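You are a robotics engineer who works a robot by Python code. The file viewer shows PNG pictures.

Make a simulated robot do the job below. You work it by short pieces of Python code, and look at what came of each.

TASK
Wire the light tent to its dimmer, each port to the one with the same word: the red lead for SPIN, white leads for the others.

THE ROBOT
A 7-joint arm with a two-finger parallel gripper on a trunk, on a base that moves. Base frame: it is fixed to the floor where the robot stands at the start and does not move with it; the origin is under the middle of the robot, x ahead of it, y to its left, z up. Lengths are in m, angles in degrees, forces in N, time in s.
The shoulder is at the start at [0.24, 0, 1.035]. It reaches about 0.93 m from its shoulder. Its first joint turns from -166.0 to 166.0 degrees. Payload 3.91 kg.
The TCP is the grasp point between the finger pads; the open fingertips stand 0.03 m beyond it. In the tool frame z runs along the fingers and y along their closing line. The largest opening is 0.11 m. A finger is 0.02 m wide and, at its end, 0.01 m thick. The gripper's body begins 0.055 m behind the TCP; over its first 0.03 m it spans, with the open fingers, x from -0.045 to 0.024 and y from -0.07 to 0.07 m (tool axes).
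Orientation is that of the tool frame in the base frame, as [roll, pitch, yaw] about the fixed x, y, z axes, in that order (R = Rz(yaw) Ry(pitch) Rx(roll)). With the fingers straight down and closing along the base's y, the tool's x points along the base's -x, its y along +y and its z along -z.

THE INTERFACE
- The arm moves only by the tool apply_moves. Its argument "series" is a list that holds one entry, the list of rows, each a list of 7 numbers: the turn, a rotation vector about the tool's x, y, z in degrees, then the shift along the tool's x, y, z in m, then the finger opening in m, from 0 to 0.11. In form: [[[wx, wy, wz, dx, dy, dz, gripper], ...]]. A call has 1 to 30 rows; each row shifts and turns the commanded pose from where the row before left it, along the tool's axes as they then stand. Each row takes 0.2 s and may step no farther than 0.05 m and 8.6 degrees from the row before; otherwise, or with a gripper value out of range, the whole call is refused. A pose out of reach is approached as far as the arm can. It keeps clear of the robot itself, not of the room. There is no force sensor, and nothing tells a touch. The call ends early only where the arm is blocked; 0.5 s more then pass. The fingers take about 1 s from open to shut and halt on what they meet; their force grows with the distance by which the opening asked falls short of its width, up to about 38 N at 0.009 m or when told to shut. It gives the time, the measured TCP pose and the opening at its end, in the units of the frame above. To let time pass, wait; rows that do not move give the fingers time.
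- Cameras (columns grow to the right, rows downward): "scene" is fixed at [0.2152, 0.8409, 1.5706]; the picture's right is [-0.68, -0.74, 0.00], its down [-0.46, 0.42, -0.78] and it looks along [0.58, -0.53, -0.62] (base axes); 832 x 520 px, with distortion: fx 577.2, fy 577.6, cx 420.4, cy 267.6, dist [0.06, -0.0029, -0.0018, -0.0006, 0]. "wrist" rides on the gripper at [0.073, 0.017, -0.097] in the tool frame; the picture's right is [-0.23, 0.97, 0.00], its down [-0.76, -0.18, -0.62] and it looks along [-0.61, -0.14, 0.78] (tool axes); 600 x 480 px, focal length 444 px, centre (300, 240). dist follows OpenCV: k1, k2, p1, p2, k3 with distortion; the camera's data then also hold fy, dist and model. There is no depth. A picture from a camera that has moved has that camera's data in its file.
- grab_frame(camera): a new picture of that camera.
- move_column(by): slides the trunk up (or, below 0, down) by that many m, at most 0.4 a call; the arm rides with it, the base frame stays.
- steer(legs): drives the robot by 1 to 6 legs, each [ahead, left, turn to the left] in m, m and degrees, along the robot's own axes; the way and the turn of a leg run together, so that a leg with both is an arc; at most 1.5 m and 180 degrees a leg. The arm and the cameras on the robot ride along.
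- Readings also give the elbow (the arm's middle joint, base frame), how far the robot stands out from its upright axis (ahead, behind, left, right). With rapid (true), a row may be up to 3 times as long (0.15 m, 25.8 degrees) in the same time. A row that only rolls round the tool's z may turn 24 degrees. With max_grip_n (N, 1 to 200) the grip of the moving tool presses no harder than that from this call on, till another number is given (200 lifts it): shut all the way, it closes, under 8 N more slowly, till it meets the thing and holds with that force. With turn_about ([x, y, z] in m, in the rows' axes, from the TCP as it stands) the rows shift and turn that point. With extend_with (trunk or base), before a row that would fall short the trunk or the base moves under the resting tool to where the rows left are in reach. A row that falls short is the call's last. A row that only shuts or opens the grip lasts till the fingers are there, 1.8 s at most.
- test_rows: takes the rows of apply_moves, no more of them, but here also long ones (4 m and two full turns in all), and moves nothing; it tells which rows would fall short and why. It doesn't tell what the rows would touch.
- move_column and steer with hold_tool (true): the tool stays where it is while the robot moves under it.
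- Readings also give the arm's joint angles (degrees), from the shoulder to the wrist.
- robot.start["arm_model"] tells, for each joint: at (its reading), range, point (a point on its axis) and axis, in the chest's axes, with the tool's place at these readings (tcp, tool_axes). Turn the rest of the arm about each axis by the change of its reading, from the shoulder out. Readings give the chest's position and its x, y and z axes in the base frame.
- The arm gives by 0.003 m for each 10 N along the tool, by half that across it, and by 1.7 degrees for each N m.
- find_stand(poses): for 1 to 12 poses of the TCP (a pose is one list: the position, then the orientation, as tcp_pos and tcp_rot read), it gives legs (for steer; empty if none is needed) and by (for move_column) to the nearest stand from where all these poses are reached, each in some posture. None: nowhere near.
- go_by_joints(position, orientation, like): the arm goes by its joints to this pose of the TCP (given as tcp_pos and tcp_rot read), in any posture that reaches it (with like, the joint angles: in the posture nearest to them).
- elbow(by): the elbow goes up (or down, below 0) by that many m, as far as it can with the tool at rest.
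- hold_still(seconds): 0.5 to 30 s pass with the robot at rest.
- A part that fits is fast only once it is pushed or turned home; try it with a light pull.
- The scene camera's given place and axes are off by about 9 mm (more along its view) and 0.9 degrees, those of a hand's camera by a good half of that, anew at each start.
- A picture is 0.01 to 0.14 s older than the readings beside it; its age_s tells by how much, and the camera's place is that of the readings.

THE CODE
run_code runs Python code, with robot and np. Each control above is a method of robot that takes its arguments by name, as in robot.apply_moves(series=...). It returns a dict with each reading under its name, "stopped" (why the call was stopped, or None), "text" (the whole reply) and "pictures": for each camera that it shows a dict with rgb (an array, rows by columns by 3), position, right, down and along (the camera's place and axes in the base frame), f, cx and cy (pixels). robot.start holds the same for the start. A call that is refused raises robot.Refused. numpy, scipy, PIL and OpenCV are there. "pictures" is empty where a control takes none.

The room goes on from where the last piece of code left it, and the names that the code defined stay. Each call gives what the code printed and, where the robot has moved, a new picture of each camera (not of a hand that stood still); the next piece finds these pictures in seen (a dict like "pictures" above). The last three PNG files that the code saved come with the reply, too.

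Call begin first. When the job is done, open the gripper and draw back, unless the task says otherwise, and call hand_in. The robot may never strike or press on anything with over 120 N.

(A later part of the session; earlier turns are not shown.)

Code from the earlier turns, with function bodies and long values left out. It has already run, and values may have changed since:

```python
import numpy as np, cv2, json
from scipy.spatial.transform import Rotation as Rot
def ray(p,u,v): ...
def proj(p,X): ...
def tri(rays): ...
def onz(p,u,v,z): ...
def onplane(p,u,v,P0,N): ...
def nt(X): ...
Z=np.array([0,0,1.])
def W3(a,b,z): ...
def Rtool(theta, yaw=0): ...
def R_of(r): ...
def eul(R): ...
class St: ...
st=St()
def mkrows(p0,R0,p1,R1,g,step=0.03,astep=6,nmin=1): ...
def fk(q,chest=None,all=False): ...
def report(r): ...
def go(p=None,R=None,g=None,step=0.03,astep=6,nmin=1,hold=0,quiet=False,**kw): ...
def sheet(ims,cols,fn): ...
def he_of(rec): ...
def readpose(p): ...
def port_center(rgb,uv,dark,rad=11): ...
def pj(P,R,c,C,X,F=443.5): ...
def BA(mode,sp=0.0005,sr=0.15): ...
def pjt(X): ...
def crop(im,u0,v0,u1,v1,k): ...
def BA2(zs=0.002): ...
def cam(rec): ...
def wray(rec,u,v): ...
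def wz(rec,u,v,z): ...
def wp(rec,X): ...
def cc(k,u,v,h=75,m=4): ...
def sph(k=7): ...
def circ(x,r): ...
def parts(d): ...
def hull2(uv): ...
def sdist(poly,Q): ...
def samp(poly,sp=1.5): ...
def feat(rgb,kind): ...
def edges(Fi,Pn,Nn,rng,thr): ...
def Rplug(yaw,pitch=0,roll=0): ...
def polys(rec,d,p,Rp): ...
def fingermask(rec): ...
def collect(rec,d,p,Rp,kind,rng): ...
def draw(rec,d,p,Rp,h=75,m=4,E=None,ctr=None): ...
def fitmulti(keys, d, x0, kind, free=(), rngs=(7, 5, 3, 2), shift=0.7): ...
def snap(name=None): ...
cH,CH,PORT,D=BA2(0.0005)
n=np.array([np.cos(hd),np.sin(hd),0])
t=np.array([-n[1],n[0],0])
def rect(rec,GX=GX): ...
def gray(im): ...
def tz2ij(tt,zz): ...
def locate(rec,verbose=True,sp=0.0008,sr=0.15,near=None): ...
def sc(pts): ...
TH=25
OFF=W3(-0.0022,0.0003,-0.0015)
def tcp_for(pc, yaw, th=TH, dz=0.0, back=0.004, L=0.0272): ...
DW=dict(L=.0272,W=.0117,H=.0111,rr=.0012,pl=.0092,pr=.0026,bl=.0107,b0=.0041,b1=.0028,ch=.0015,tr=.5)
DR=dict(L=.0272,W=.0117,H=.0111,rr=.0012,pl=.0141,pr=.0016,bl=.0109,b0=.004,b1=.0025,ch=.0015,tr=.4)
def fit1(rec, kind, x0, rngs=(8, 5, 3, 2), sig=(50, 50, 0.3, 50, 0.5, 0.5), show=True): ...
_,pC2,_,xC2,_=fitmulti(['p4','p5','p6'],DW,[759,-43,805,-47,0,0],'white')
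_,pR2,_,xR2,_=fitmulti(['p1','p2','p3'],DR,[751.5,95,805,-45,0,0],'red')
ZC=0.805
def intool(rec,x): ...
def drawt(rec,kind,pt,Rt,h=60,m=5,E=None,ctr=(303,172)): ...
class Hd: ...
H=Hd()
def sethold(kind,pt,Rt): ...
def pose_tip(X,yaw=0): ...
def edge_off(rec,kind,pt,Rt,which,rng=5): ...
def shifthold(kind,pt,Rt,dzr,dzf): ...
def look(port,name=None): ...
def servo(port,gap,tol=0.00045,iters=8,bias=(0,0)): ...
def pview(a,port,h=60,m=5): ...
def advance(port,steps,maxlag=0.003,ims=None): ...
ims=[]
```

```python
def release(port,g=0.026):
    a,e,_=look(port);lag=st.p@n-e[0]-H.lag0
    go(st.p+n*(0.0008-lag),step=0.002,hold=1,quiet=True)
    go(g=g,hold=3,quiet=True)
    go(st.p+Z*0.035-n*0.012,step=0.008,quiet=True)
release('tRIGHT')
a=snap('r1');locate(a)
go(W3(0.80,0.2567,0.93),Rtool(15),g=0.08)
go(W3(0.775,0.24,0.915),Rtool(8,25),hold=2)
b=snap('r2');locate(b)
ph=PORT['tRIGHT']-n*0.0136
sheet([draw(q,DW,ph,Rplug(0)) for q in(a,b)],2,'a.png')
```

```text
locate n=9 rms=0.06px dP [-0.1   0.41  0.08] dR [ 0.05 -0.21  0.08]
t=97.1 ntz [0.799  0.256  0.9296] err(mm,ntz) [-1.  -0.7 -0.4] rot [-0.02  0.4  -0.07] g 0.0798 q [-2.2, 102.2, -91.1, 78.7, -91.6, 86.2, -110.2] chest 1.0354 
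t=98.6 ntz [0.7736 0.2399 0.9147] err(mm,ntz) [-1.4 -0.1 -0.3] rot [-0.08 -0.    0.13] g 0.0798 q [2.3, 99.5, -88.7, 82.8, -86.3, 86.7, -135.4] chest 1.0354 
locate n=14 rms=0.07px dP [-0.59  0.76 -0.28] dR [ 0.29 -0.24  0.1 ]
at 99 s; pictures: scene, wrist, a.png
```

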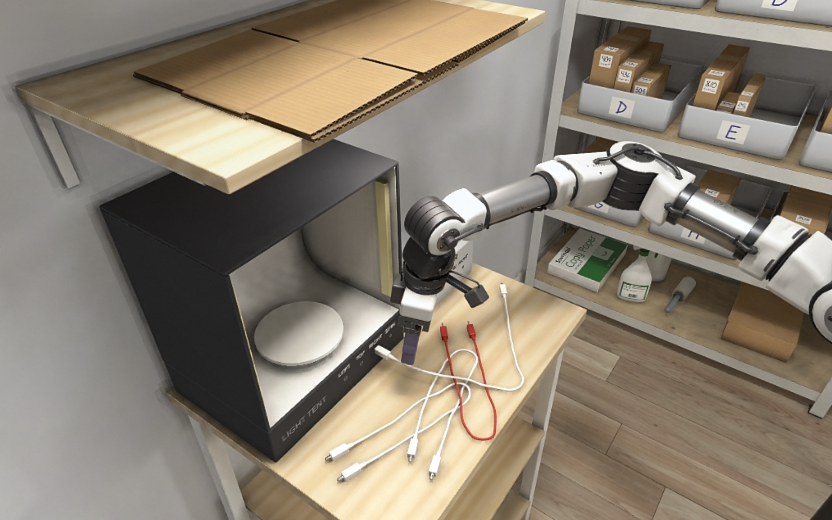

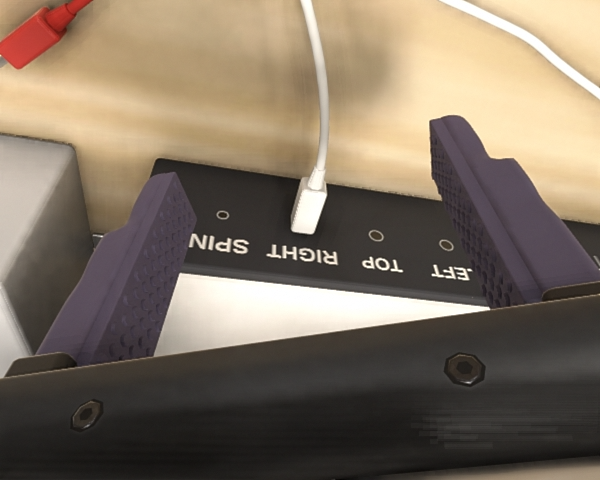

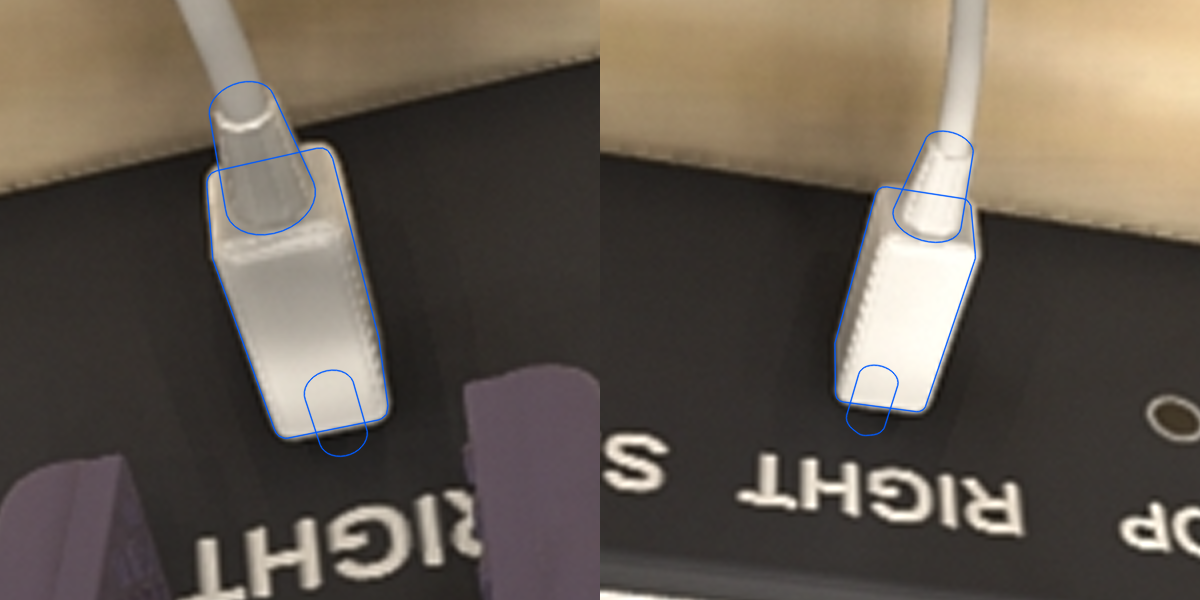

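```python
def hover(kind,x,g=0.032,h=0.018,th=TH):
    P,R=tcp_for(W3(x[0]/1000,x[1]/1000,ZC),x[3],th)
    go(P-OFF+Z*h,R,g=g,step=0.015,hold=2)
    a=snap();locate(a)
    x,im=fit1(a,kind,[x[0],x[1],ZC*1000,x[3],0,0],rngs=(10,7,5,3,2),sig=(50,50,0.2,50,0.5,0.5))
    return a,x,im
def descend(kind,a,x,th=TH,dz=0):
    P,R=tcp_for(W3(x[0]/1000,x[1]/1000,ZC),x[3],th,dz)
    off=(a['pose'][0]-st.p+OFF)/2
    go(P-off,R,step=0.006,hold=2)
    a=snap();locate(a)
    x,im=fit1(a,kind,[x[0],x[1],ZC*1000,x[3],0,0],sig=(50,50,0.15,50,0.3,0.3))
    pt,Rt=intool(a,x)
    print('tcp err',nt(a['pose'][0]-P)*1000,'in tool',pt*1000,'rot',np.degrees(Rot.from_matrix((Rtool(th).T@Rplug(0)).T@Rt).as_rotvec()))
    H.pre=(a,pt,Rt,x)
    return a,x,im
go(W3(0.76,0.20,0.93),Rtool(15,0),g=0.032)
P,R=tcp_for(W3(xC2[0]/1000,xC2[1]/1000,ZC),xC2[3])
go(P-OFF+Z*0.08,R)
a,x,im=hover('white',xC2)
assert abs(x[0]-xC2[0])<5 and abs(x[1]-xC2[1])<5
a,x,im2=descend('white',a,x)
sheet([im,im2],2,'a.png')
```

```text
t=100.1 ntz [0.7577 0.2002 0.929 ] err(mm,ntz) [-2.3  0.2 -1. ] rot [0.19 0.   0.32] g 0.032 q [9.1, 103.7, -89.3, 94.8, -90.8, 85.6, -104.8] chest 1.0354 
t=102.5 ntz [ 0.7519 -0.0331  0.9132] err(mm,ntz) [-1.5  0.3 -0.1] rot [-0.02 -0.2  -0.04] g 0.032 q [34.0, 108.3, -93.5, 109.7, -97.0, 90.8, -66.0] chest 1.0353 
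t=103.9 ntz [ 0.7511 -0.034   0.8502] err(mm,ntz) [-2.3 -0.7 -1.1] rot [-0.06 -0.2  -0.13] g 0.032 q [32.9, 104.1, -99.9, 111.0, -103.0, 87.0, -62.7] chest 1.0353 
locate: too few 1
fit [758.77 -41.84 805.32 -51.71  -0.14   1.09] n [116, 13, 22] rms 0.5
t=105.2 ntz [ 0.7511 -0.0314  0.8337] err(mm,ntz) [-2.8  1.   0.7] rot [-0.06 -0.3  -0.35] g 0.032 q [31.7, 102.7, -101.8, 110.1, -104.2, 86.8, -60.3] chest 1.0353 
locate: too few 1
fit [758.29 -42.17 805.58 -51.51  -0.07   0.06] n [114, 10, 18] rms 0.57
tcp err [-0.066   0.741   1.4347] in tool [ 0.5178 -1.0255 30.3488] rot [ 0.1649  0.2091 -0.202 ]
at 105 s; pictures: scene, wrist, a.png
```

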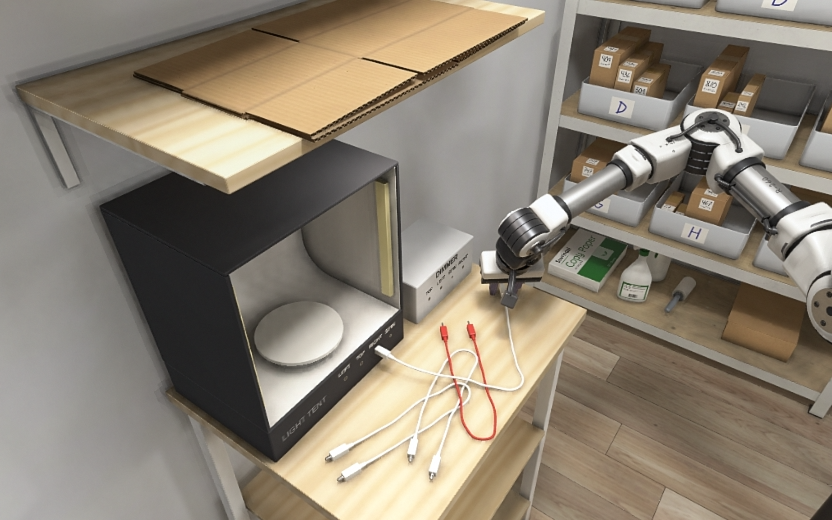

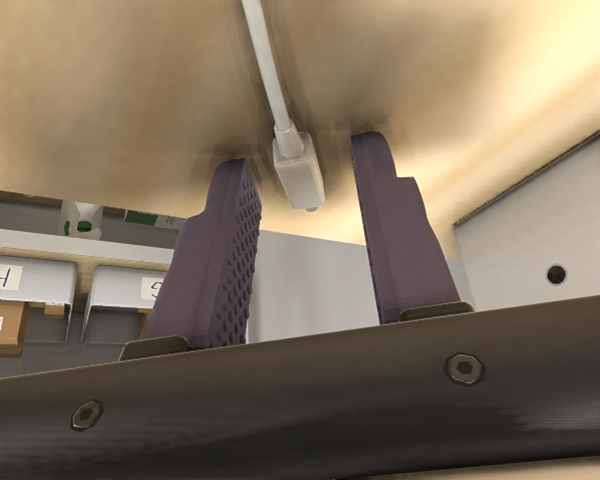

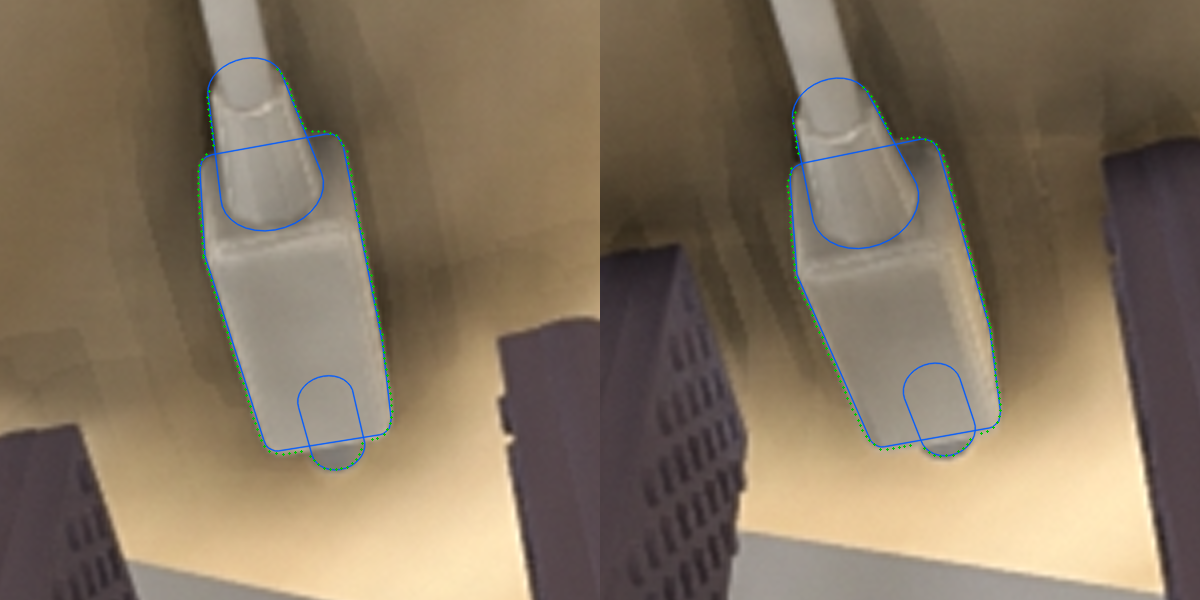

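```python
# slightly larger model, as the seated plug showed
DW.update(L=.0274,W=.0119,H=.0115);DR.update(L=.0274,W=.0119,H=.0115)
def trim(kind,x,th=TH):
    a,pt,Rt,_=H.pre
    P,R=tcp_for(W3(x[0]/1000,x[1]/1000,ZC),x[3],th)
    want=R.T@(W3(x[0]/1000,x[1]/1000,ZC)-P)
    d=st.R@(pt-want);print('trim',nt(d)*1000)
    d[2]=np.clip(d[2],-0.0015,0.0015)
    if np.linalg.norm(d)>0.0009:
        go(st.p+d*0.9,hold=3,quiet=True)
    a=snap();locate(a,False)
    x,im=fit1(a,kind,[x[0],x[1],ZC*1000,x[3],0,0],sig=(50,50,0.2,50,0.3,0.3))
    pt,Rt=intool(a,x);print('in tool',pt*1000)
    H.pre=(a,pt,Rt,x);return a,x,im
def close(kind,lift=0.015,th=TH):
    a,pt,Rt,x=H.pre
    f0=edge_off(a,kind,pt,Rt,'front');r0=edge_off(a,kind,pt,Rt,'rear')
    go(g=0.016,hold=1,quiet=True);go(g=0.0,hold=3,quiet=True)
    go(st.p+Z*lift,step=0.005,hold=2)
    c=snap()
    Rn=Rtool(th).T@Rplug(0);ax=Rt[:,0]*np.array([1,0,1]);ax/=np.linalg.norm(ax);y=np.array([0,1.,0])*np.sign(Rn[1,1])
    H.base=(pt*np.array([1,0,1]),np.column_stack([ax,y,np.cross(ax,y)]));H.f0=(f0[0],r0[0])
    sethold(kind,*H.base);print('baseline',f0,r0)
    rehold(c);return c
def rehold(c,bias=0.0):
    f=edge_off(c,H.kind,*H.base,'front');r=edge_off(c,H.kind,*H.base,'rear')
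    dzf=(f[0]-bias-H.f0[0])/2450;dzr=-(r[0]-H.f0[1])/2500
    print('edges',f,r,'-> dz front %.2f rear %.2f'%(dzf*1000,dzr*1000))
    shifthold(H.kind,*H.base,dzr,dzf)
a,x,im=trim('white',x)
c=close('white')
sheet([im,drawt(c,'white',H.pt,H.Rt)],2,'a.png')
```

```text
trim [-0.5313 -0.982  -0.9144]
fit [758.74 -41.83 805.02 -51.82   0.     0.03] n [118, 9, 17] rms 0.3
in tool [ 1.0354  0.126  28.7733]
t=109.9 ntz [ 0.7519 -0.0341  0.8462] err(mm,ntz) [-1.5 -0.8 -1. ] rot [-0.06 -0.3  -0.35] g 0.0107 q [32.3, 103.9, -100.4, 110.3, -102.8, 87.4, -61.0] chest 1.0353 
baseline (-0.08, 0.09) (0.31, 0.15)
edges (-0.33, 0.1) (-0.16, 0.29) -> dz front -0.10 rear 0.19
at 110 s; pictures: scene, wrist, a.png
```

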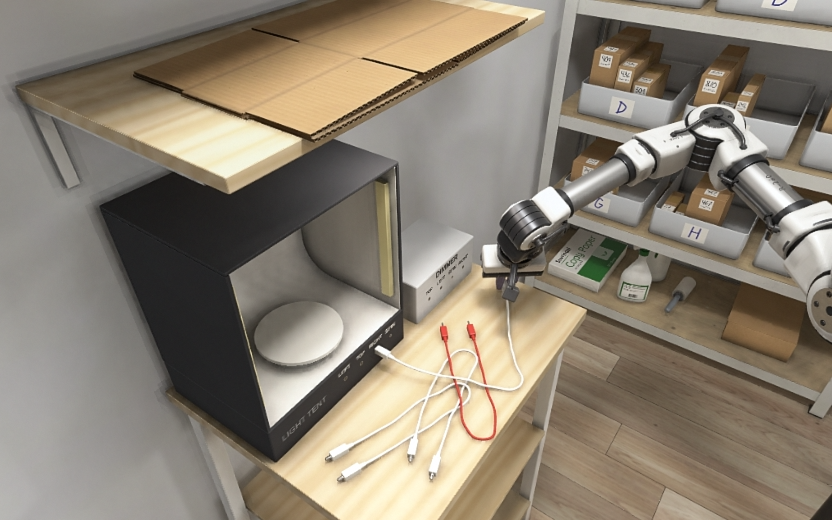

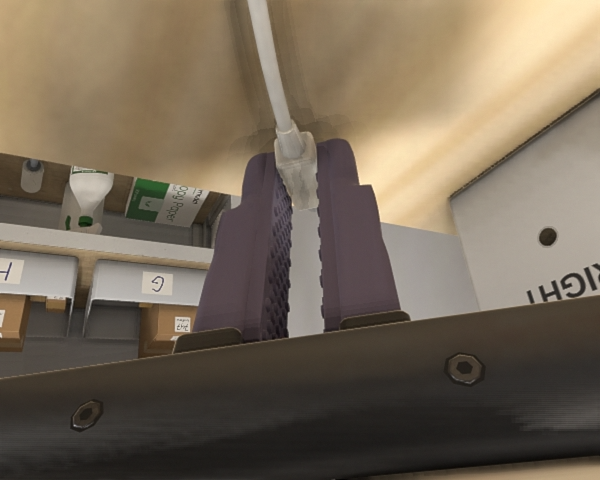

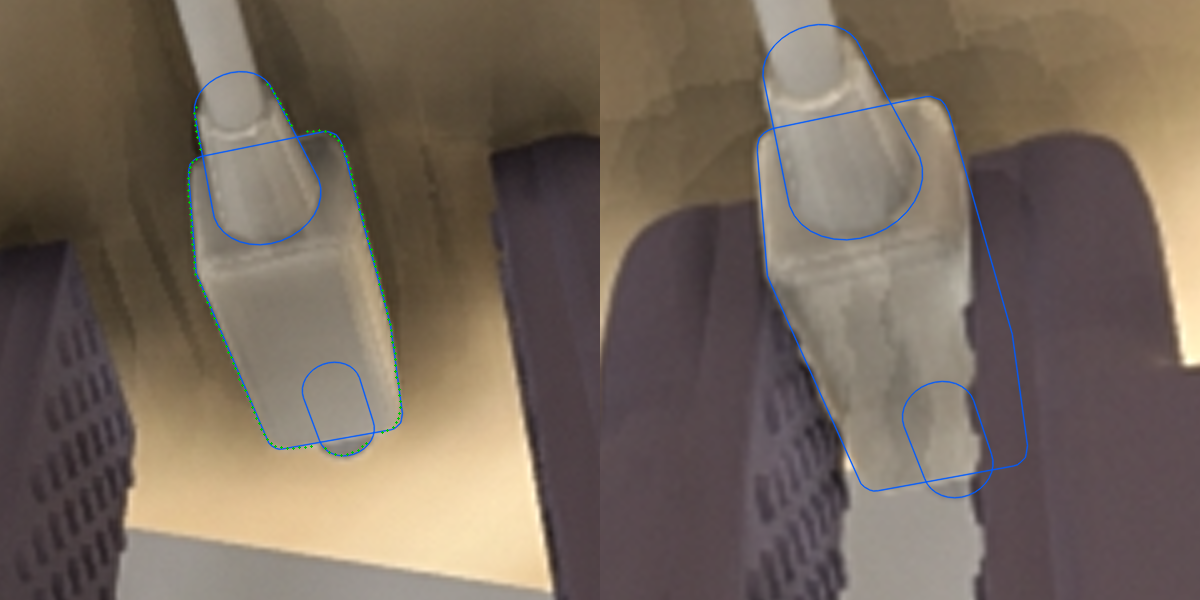

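```python
go(st.p+Z*0.025,step=0.012)
P,R=pose_tip(PORT['dRIGHT']-n*0.03+Z*0.005,0);go(P-OFF,R,step=0.012)
P,R=pose_tip(PORT['dRIGHT']-n*0.009,0);go(P-OFF,R,step=0.005,hold=3)
c=snap();rehold(c)
a,e=servo('dRIGHT',0.004,bias=(0,0.0002))
sheet([pview(a,'dRIGHT')],1,'a.png')
```

```text
t=111.0 ntz [ 0.7505 -0.0334  0.8715] err(mm,ntz) [-2.9 -0.1 -0.7] rot [-0.16 -0.2  -0.35] g 0.0107 q [33.0, 105.2, -97.5, 110.2, -100.6, 89.3, -62.4] chest 1.035 
t=113.3 ntz [ 0.7788 -0.0239  0.8711] err(mm,ntz) [-3.7 -0.1 -1.3] rot [0.11 0.07 0.03] g 0.0107 q [41.7, 103.0, -95.5, 112.8, -103.6, 67.7, -114.9] chest 1.035 
t=114.9 ntz [ 0.8005 -0.0243  0.8662] err(mm,ntz) [-3.  -0.5 -1.2] rot [0.16 0.07 0.12] g 0.0107 q [39.5, 102.2, -96.5, 108.7, -103.6, 67.1, -116.9] chest 1.035 
edges (0.56, 0.5) (-1.62, 0.08) -> dz front 0.26 rear 0.77
  e [-9.43 -0.77  0.77] axis [-0.3  -0.45] 7
  e [-3.67  0.33  0.89] axis [-0.32 -0.43] 6
  e [-3.82  0.29 -0.11] axis [-0.34 -0.42] 6
at 117 s; pictures: scene, wrist, a.png
```

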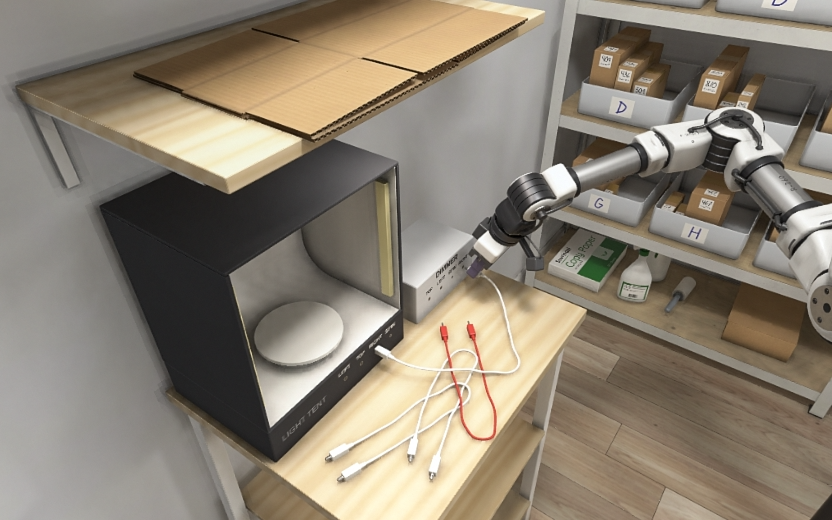

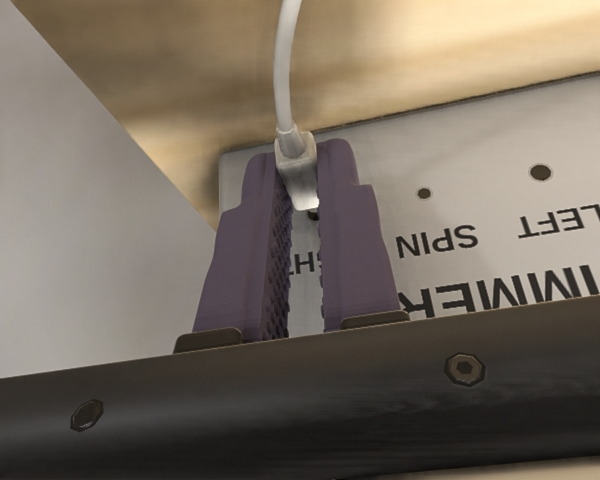

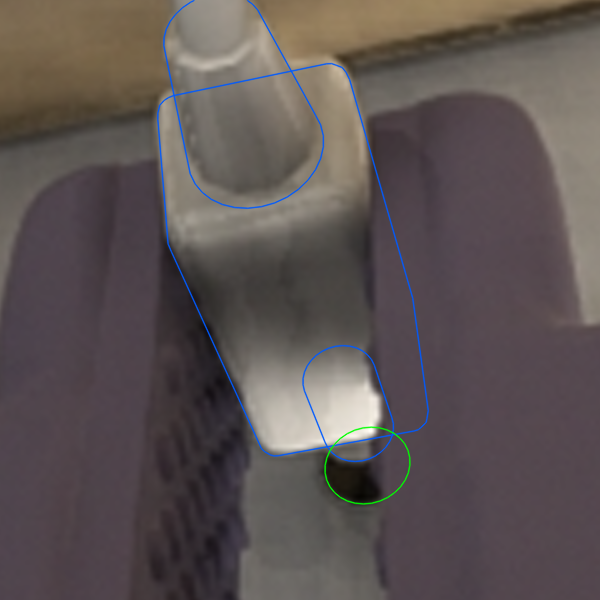

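```python
rehold(a)
a,e,ax=look('dRIGHT');print(e*1000,ax)
P,R=pose_tip(PORT['dRIGHT'],0)
tipc=st.p+st.R@H.tip;go(tipc-R@H.tip,R,hold=3)
a,e=servo('dRIGHT',0.003,bias=(0,0.0002))
H.lag0=None;ims=[]
a,e=advance('dRIGHT',[.002]*7,0.003,ims)
sheet(ims[-6:],3,'a.png')
```

```text
edges (0.61, 0.59) (0.03, 0.13) -> dz front 0.28 rear 0.11
[-3.8176  0.289   0.1396] [-0.3372  1.0005]
t=117.7 ntz [ 0.8068 -0.0224  0.8671] err(mm,ntz) [-2.6  0.7  0.1] rot [ 0.24 -0.19  0.3 ] g 0.0107 q [38.6, 102.0, -96.5, 106.8, -102.5, 67.3, -118.1] chest 1.035 
  e [-3.5   0.11  0.84] axis [-0.38  0.33] 6
  e [-3.44  0.12 -0.38] axis [-0.33  0.33] 6
  e [-3.45  0.12  0.64] axis [-0.37  0.32] 6
  e [-0.63 -0.39  0.47] lag -0.82 axis [-0.39  0.34] 7 front/rear 0.01 0.37 g 0.0107
  e [0.18 0.28 0.34] lag 0.37 axis [-0.38  0.37] 7 front/rear 0.04 0.54 g 0.0107
  e [ 2.35 -0.02  0.06] lag 0.20 axis [ 0.01 -0.19] 7 front/rear 0.03 0.43 g 0.0107
  e [ 2.82 -0.04  0.11] lag 1.73 axis [ 0.03 -0.27] 7 front/rear 0.05 0.38 g 0.0107
  e [ 4.54 -0.   -0.01] lag 2.01 axis [ 0.06 -0.5 ] 7 front/rear 0.01 0.37 g 0.0107
  e [ 5.19 -0.02  0.03] lag 3.36 axis [-0.05 -0.56] 7 front/rear -0.01 0.36 g 0.0107
  resisting
at 124 s; pictures: scene, wrist, a.png
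```

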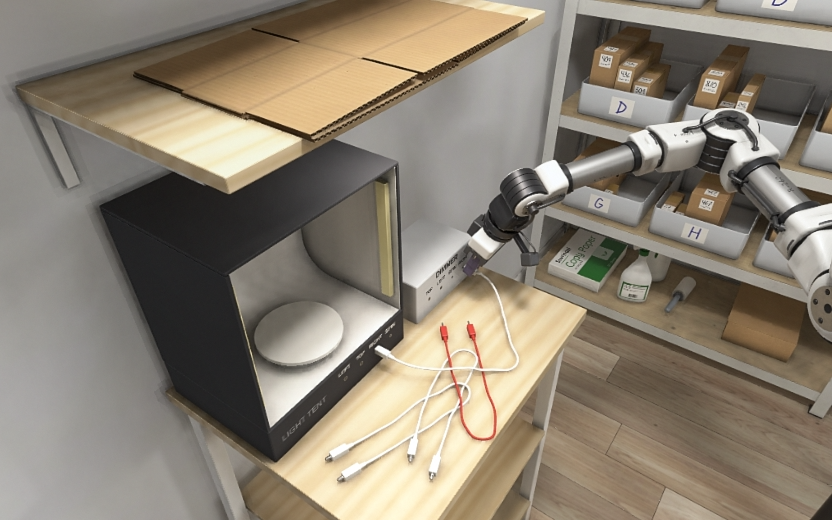

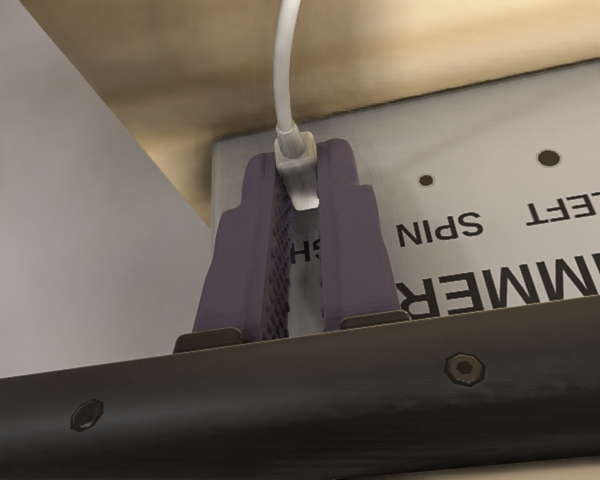

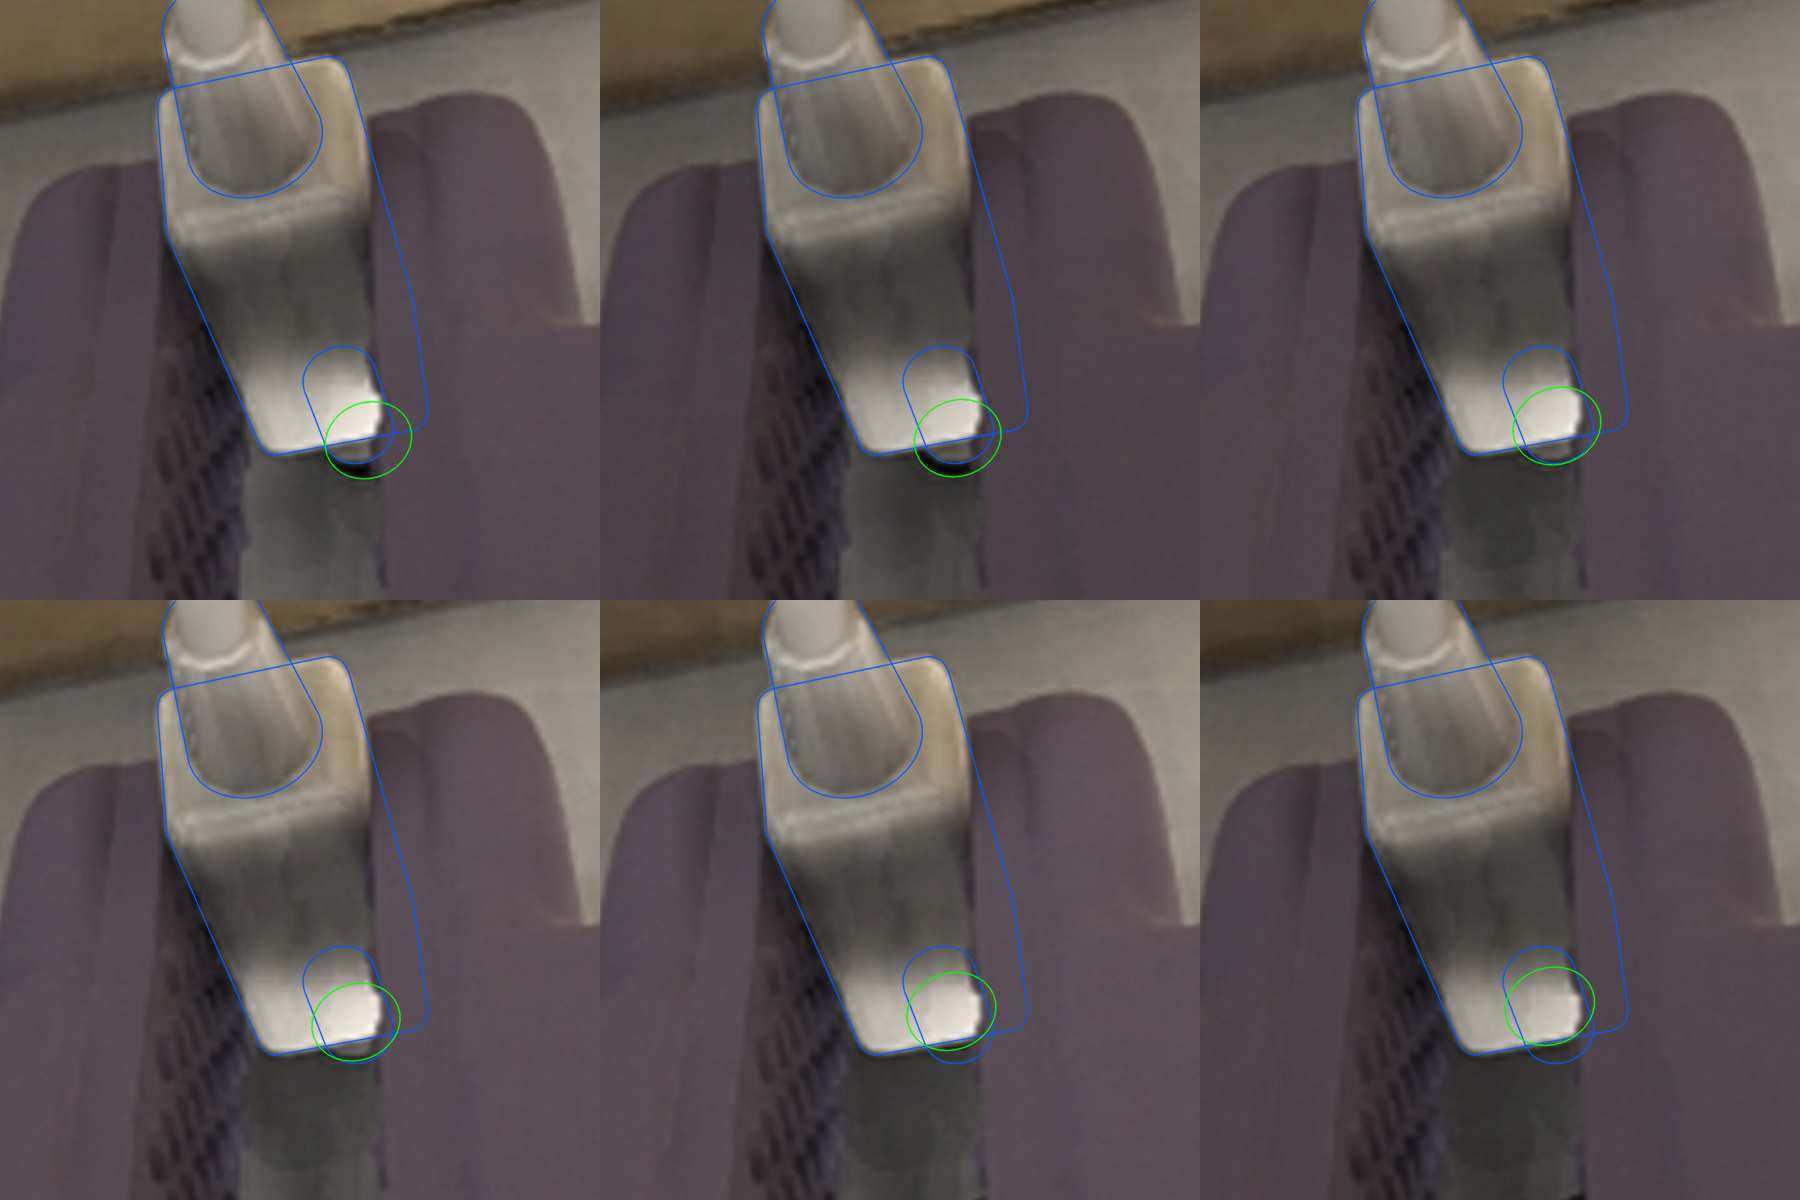

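```python
def pull(port):
    a,e,_=look(port);lag=st.p@n-e[0]-H.lag0;e0=e[0]
    print('ease and pull')
    a,e=advance(port,[-(lag-0.001),-.0015,-.0015],0.02)
    print('moved out by %.2f mm'%((e0-e[0])*1000));return e0-e[0]
a,e=advance('dRIGHT',[.0015]*6,0.0058)
if e[0]>0.0078: d=pull('dRIGHT')
```

```text
e [ 7.6  -0.03  0.01] lag 2.45 axis [ 0.02 -0.54] 7 front/rear -0.04 0.34 g 0.0107
  e [ 8.67 -0.03 -0.04] lag 2.88 axis [ 0.03 -0.5 ] 7 front/rear -0.06 0.35 g 0.0107
  e [ 9.9  -0.01 -0.16] lag 3.15 axis [ 0.04 -0.64] 6 front/rear -0.06 0.34 g 0.0107
  e [ 9.69 -0.05 -0.04] lag 4.86 axis [ 0.08 -0.67] 7 front/rear -0.06 0.35 g 0.0107
  e [ 9.87 -0.02 -0.18] lag 6.18 axis [ 0.03 -1.06] 6 front/rear -0.06 0.34 g 0.0107
  resisting
ease and pull
  e [ 9.84 -0.03 -0.08] lag 1.03 axis [ 0.03 -0.36] 6 front/rear -0.05 0.36 g 0.0107
  e [ 9.73 -0.05  0.01] lag -0.36 axis [0.1 0.1] 7 front/rear -0.06 0.43 g 0.0107
  e [ 9.68 -0.07  0.06] lag -1.81 axis [0.09 0.34] 7 front/rear -0.06 0.43 g 0.0107
moved out by 0.19 mm
at 130 s; pictures: scene, wrist
```

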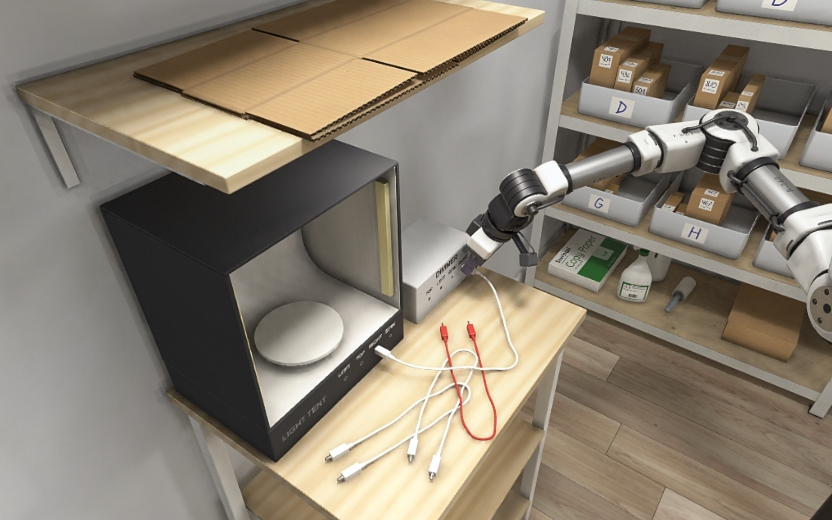

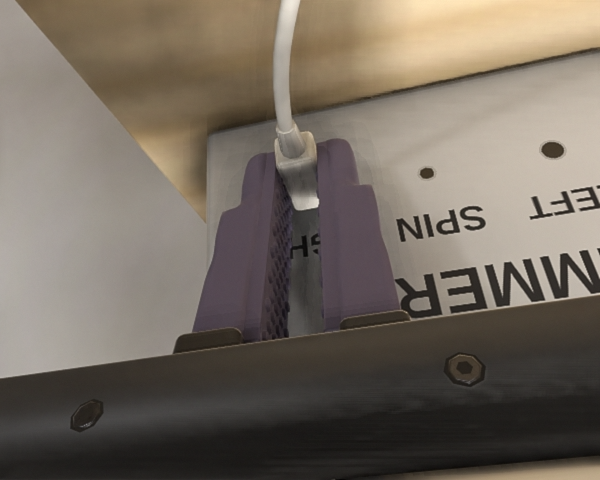

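```python
release('dRIGHT')
a=snap('r3');locate(a)
im0=draw(a,DW,PORT['dRIGHT']-n*0.0137,Rplug(0))
go(W3(0.77,0.02,0.925),Rtool(TH,-10),g=0.032)
P,R=tcp_for(W3(xR2[0]/1000,xR2[1]/1000,ZC),xR2[3])
go(P-OFF+Z*0.07,R)
a,x,im=hover('red',xR2)
sheet([im0,im],2,'a.png')
```

```text
locate n=12 rms=0.11px dP [ 0.27 -0.05 -0.43] dR [ 0.04 -0.18  0.05]
t=134.5 ntz [0.7669 0.0189 0.9246] err(mm,ntz) [-3.1 -1.1 -0.4] rot [ 0.23 -0.   -0.15] g 0.0319 q [35.5, 108.4, -91.0, 112.4, -98.1, 76.5, -101.3] chest 1.0362 
t=136.0 ntz [0.7424 0.1039 0.9032] err(mm,ntz) [-3.   0.2 -0.1] rot [-0.01 -0.1  -0.02] g 0.0319 q [14.9, 109.3, -97.5, 104.2, -94.2, 91.6, -58.0] chest 1.0363 
t=137.4 ntz [0.7418 0.1028 0.8513] err(mm,ntz) [-3.7 -0.9 -0. ] rot [-0.05 -0.1  -0.12] g 0.0319 q [14.0, 105.7, -102.2, 105.1, -98.7, 88.4, -55.4] chest 1.0363 
locate: too few 1
fit [750.1   93.58 804.91 -46.41   0.29  -4.57] n [113, 9, 21] rms 0.76
at 137 s; pictures: scene, wrist, a.png
```

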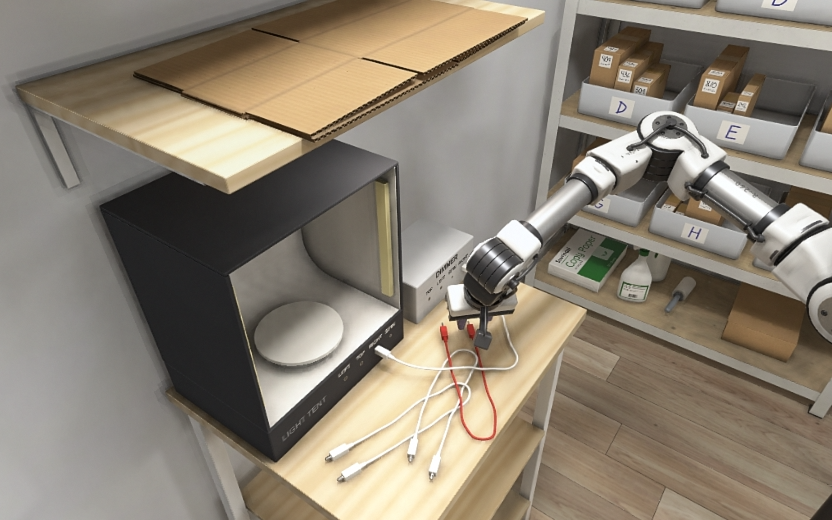

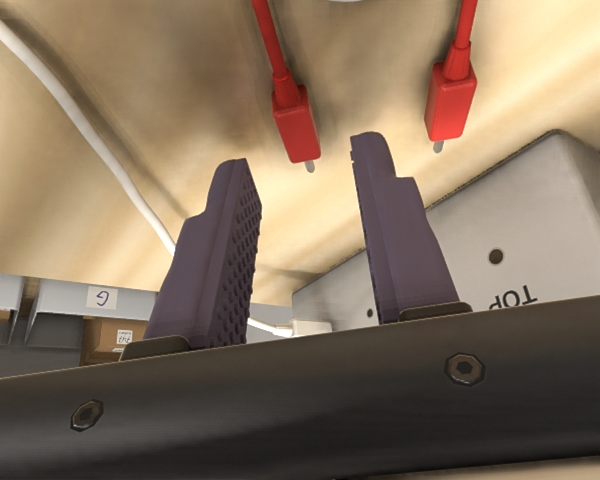

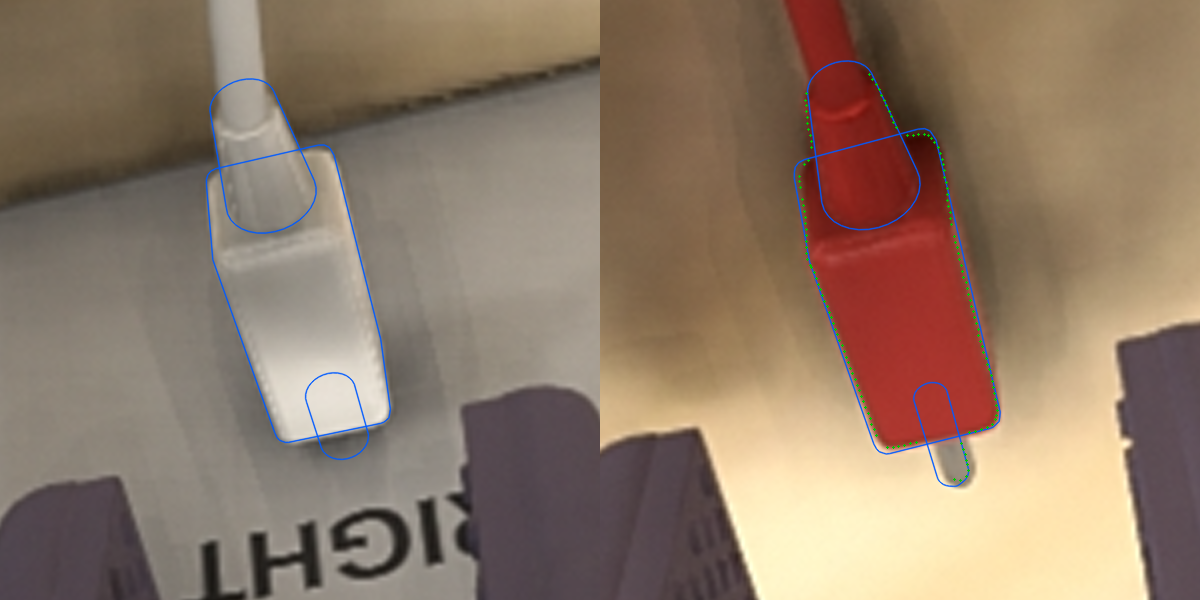

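```python
DR.update(L=.0271,W=.0114,H=.0110,pr=.0016)
ZC=0.8048
x,im=fit1(a,'red',[x[0],x[1],ZC*1000,x[3],0,0],sig=(50,50,0.2,50,0.2,0.1))
x_,_=fit1(a,'red',[x[0],x[1],ZC*1000,x[3],0,0],sig=(50,50,20,50,0.2,0.1))
a,x,im2=descend('red',a,x)
a,x,im3=trim('red',x)
sheet([im,im2,im3],3,'a.png')
```

```text
fit [750.24  93.54 804.78 -45.94   0.01  -0.  ] n [108, 10, 23] rms 0.58
fit [751.07  92.38 803.45 -45.86  -0.01  -0.  ] n [114, 12, 22] rms 0.62
t=138.7 ntz [0.7428 0.1026 0.832 ] err(mm,ntz) [-2.   0.1 -0.2] rot [ 0.01 -0.2  -0.19] g 0.0319 q [13.5, 104.3, -104.0, 104.9, -100.3, 87.4, -54.2] chest 1.0363 
locate: too few 0
fit [750.73  93.76 804.8  -45.76  -0.01  -0.03] n [98, 7, 17] rms 0.55
tcp err [0.5422 0.0341 1.2969] in tool [ 1.3019  0.068  30.4383] rot [ 0.0424  0.1264 -0.0709]
trim [-0.1119  0.2134 -1.3269]
fit [751.84  93.33 804.8  -45.73  -0.01  -0.02] n [98, 8, 17] rms 0.58
in tool [ 0.3093  0.0362 29.6275]
at 140 s; pictures: scene, wrist, a.png
```

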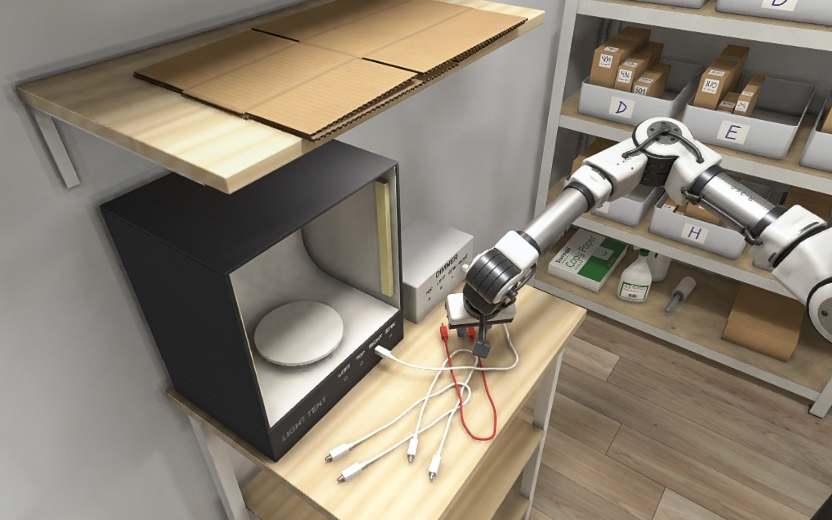

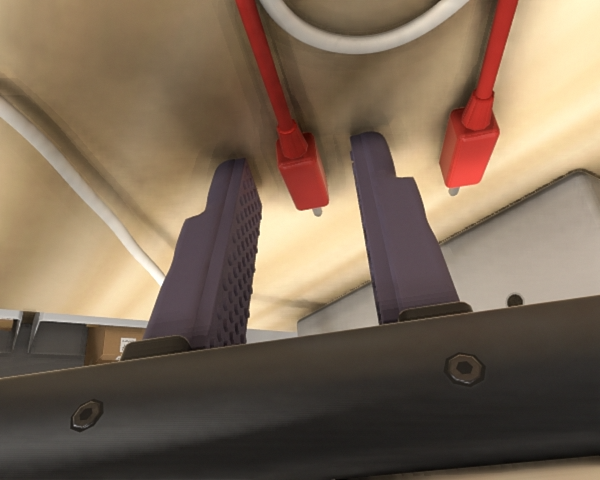

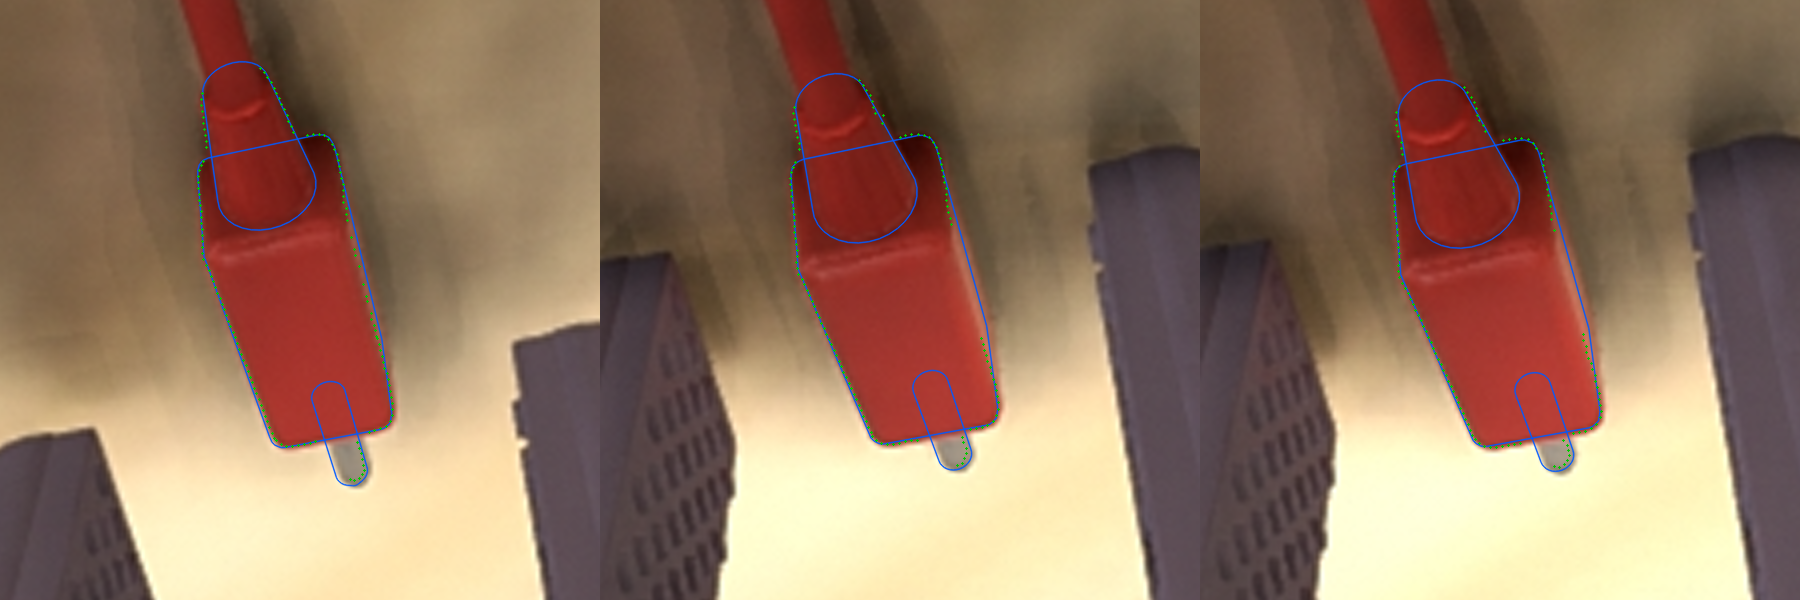

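```python
c=close('red')
go(st.p+Z*0.025,step=0.012)
P,R=pose_tip(PORT['dSPIN']-n*0.035+Z*0.006+t*0.005,0);go(P-OFF,R,step=0.012)
P,R=pose_tip(PORT['dSPIN']-n*0.012,0);go(P-OFF,R,step=0.005,hold=3)
c2=snap();rehold(c2)
P,R=pose_tip(PORT['dSPIN']-n*0.008,0);go(P-OFF,R,step=0.005,hold=3)
a,e=servo('dSPIN',0.0035)
sheet([drawt(c,'red',H.pt,H.Rt,ctr=(303,180)),pview(a,'dSPIN')],2,'a.png')
```

```text
t=143.5 ntz [0.7412 0.1018 0.8455] err(mm,ntz) [-3.5 -0.9 -0.5] rot [-0.    0.   -0.01] g 0.011 q [13.8, 105.3, -102.9, 105.0, -99.1, 88.2, -54.4] chest 1.0362 
baseline (1.35, 0.67) (0.38, 0.1)
edges (1.99, 0.6) (-0.95, 0.12) -> dz front 0.26 rear 0.53
t=144.6 ntz [0.7419 0.1013 0.8712] err(mm,ntz) [-2.8 -1.5  0.2] rot [-0.    0.   -0.01] g 0.011 q [14.6, 106.7, -100.0, 104.9, -97.2, 90.3, -55.8] chest 1.036 
t=146.6 ntz [0.7697 0.0215 0.8741] err(mm,ntz) [-2.   0.4  0.6] rot [ 0.14  0.02 -0.33] g 0.0109 q [36.0, 106.0, -97.2, 113.8, -103.0, 67.5, -108.5] chest 1.036 
t=148.4 ntz [0.7923 0.0175 0.867 ] err(mm,ntz) [-2.4  1.5 -0.5] rot [ 0.23  0.12 -0.15] g 0.0109 q [34.6, 104.9, -98.4, 109.5, -103.0, 66.5, -111.3] chest 1.036 
edges (1.78, 0.19) (-0.12, 0.43) -> dz front 0.18 rear 0.20
t=149.3 ntz [0.7963 0.0157 0.8682] err(mm,ntz) [-2.7 -0.4  0.4] rot [-0.14 -0.1   0.12] g 0.0109 q [34.4, 104.7, -98.2, 108.5, -102.4, 66.3, -112.2] chest 1.036 
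  e [-7.83 -0.3   1.67] axis [-0.06  0.28] 8
  e [-3.89 -0.63  0.61] axis [-0.05  0.23] 7
  e [-3.05 -0.02 -0.48] axis [-0.02  0.25] 6
  e [-3.04 -0.05 -0.45] axis [-0.02  0.24] 7
  e [-3.06 -0.07  0.54] axis [-0.04  0.26] 7
  e [-3.76 -0.68  0.49] axis [-0.    0.26] 7
  e [-3.01 -0.03 -0.58] axis [-0.03  0.26] 7
  e [-3.04 -0.07 -0.54] axis [-0.04  0.26] 6
at 156 s; pictures: scene, wrist, a.png
```

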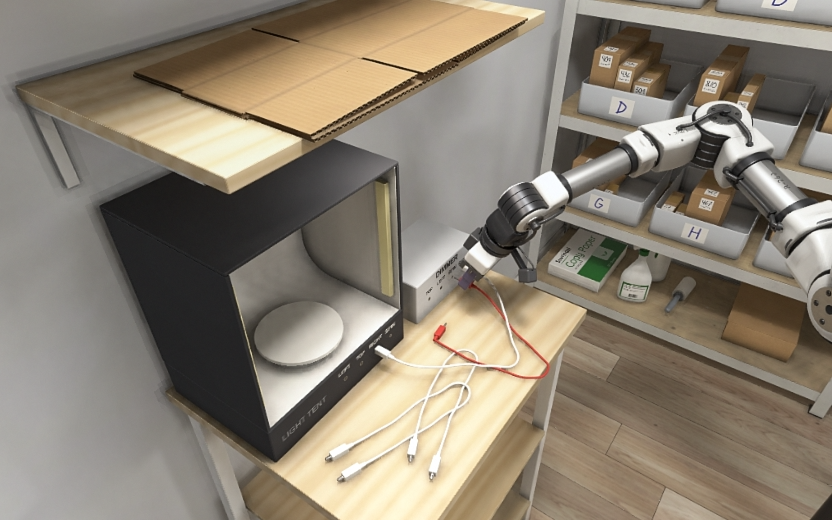

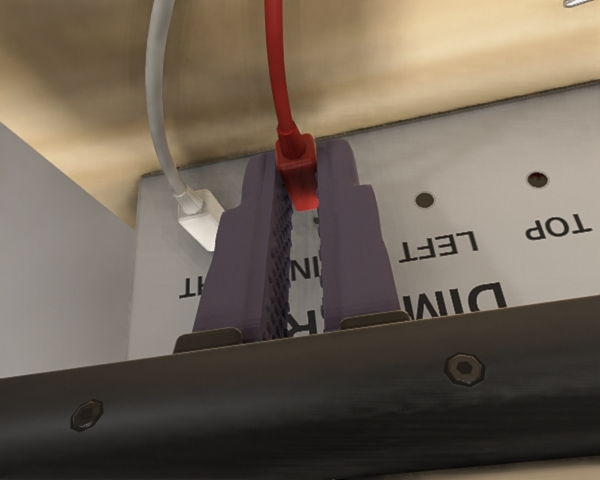

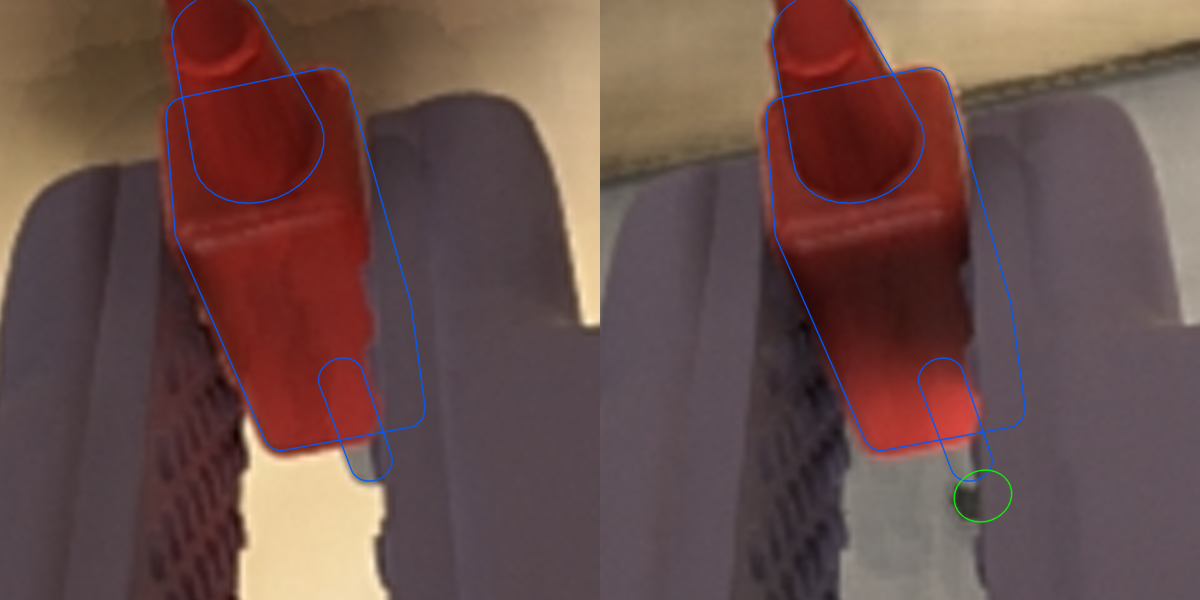

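```python
H.lag0=None;ims=[]
a,e=advance('dSPIN',[.002]*5,0.003,ims)
if e[0]>0.0035: a,e=advance('dSPIN',[.002]*8,0.0058)
sheet(ims[-6:],3,'a.png')
```

```text
e [-1.36 -0.2  -0.73] lag 0.34 axis [0.07 0.22] 8 front/rear 1.41 0.21 g 0.0109
  e [0.97 0.23 0.24] lag 0.01 axis [0.04 0.22] 7 front/rear 1.59 -0.05 g 0.0109
  e [ 2.54 -0.1   0.02] lag 0.44 axis [0.09 0.18] 8 front/rear 1.95 1.15 g 0.0109
  e [ 4.62  0.17 -1.06] lag 0.36 axis [0.07 0.08] 8 front/rear 2.2 -0.29 g 0.0109
  e [ 5.82  0.19 -1.05] lag 1.16 axis [ 0.   -0.04] 8 front/rear 2.16 0.91 g 0.0109
  e [ 8.28  0.15 -1.04] lag 0.70 axis [ 0.1  -0.02] 8 front/rear 2.15 -0.25 g 0.0109
  e [ 9.52  0.16 -1.09] lag 1.45 axis [0.1 0. ] 8 front/rear 2.15 -0.25 g 0.0109
  e [10.51  0.17 -1.09] lag 2.47 axis [ 0.03 -0.27] 8 front/rear 2.12 -0.23 g 0.0109
  e [11.1   0.18 -1.11] lag 3.88 axis [-0.03 -0.25] 8 front/rear 2.12 -0.26 g 0.0109
  e [14.03  0.17 -1.12] lag 2.95 axis [ 0.04 -0.17] 8 front/rear 2.1 -0.26 g 0.0109
  e [15.47  0.16 -1.16] lag 3.51 axis [ 0.06 -0.32] 7 front/rear 2.12 -0.22 g 0.0109
  e [15.49  0.17 -1.17] lag 5.48 axis [ 0.09 -0.42] 7 front/rear 2.09 -0.24 g 0.0109
  e [15.47  0.17 -1.25] lag 7.51 axis [ 0.16 -0.84] 7 front/rear 2.15 -0.28 g 0.0109
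  resisting
at 165 s; pictures: scene, wrist, a.png
```

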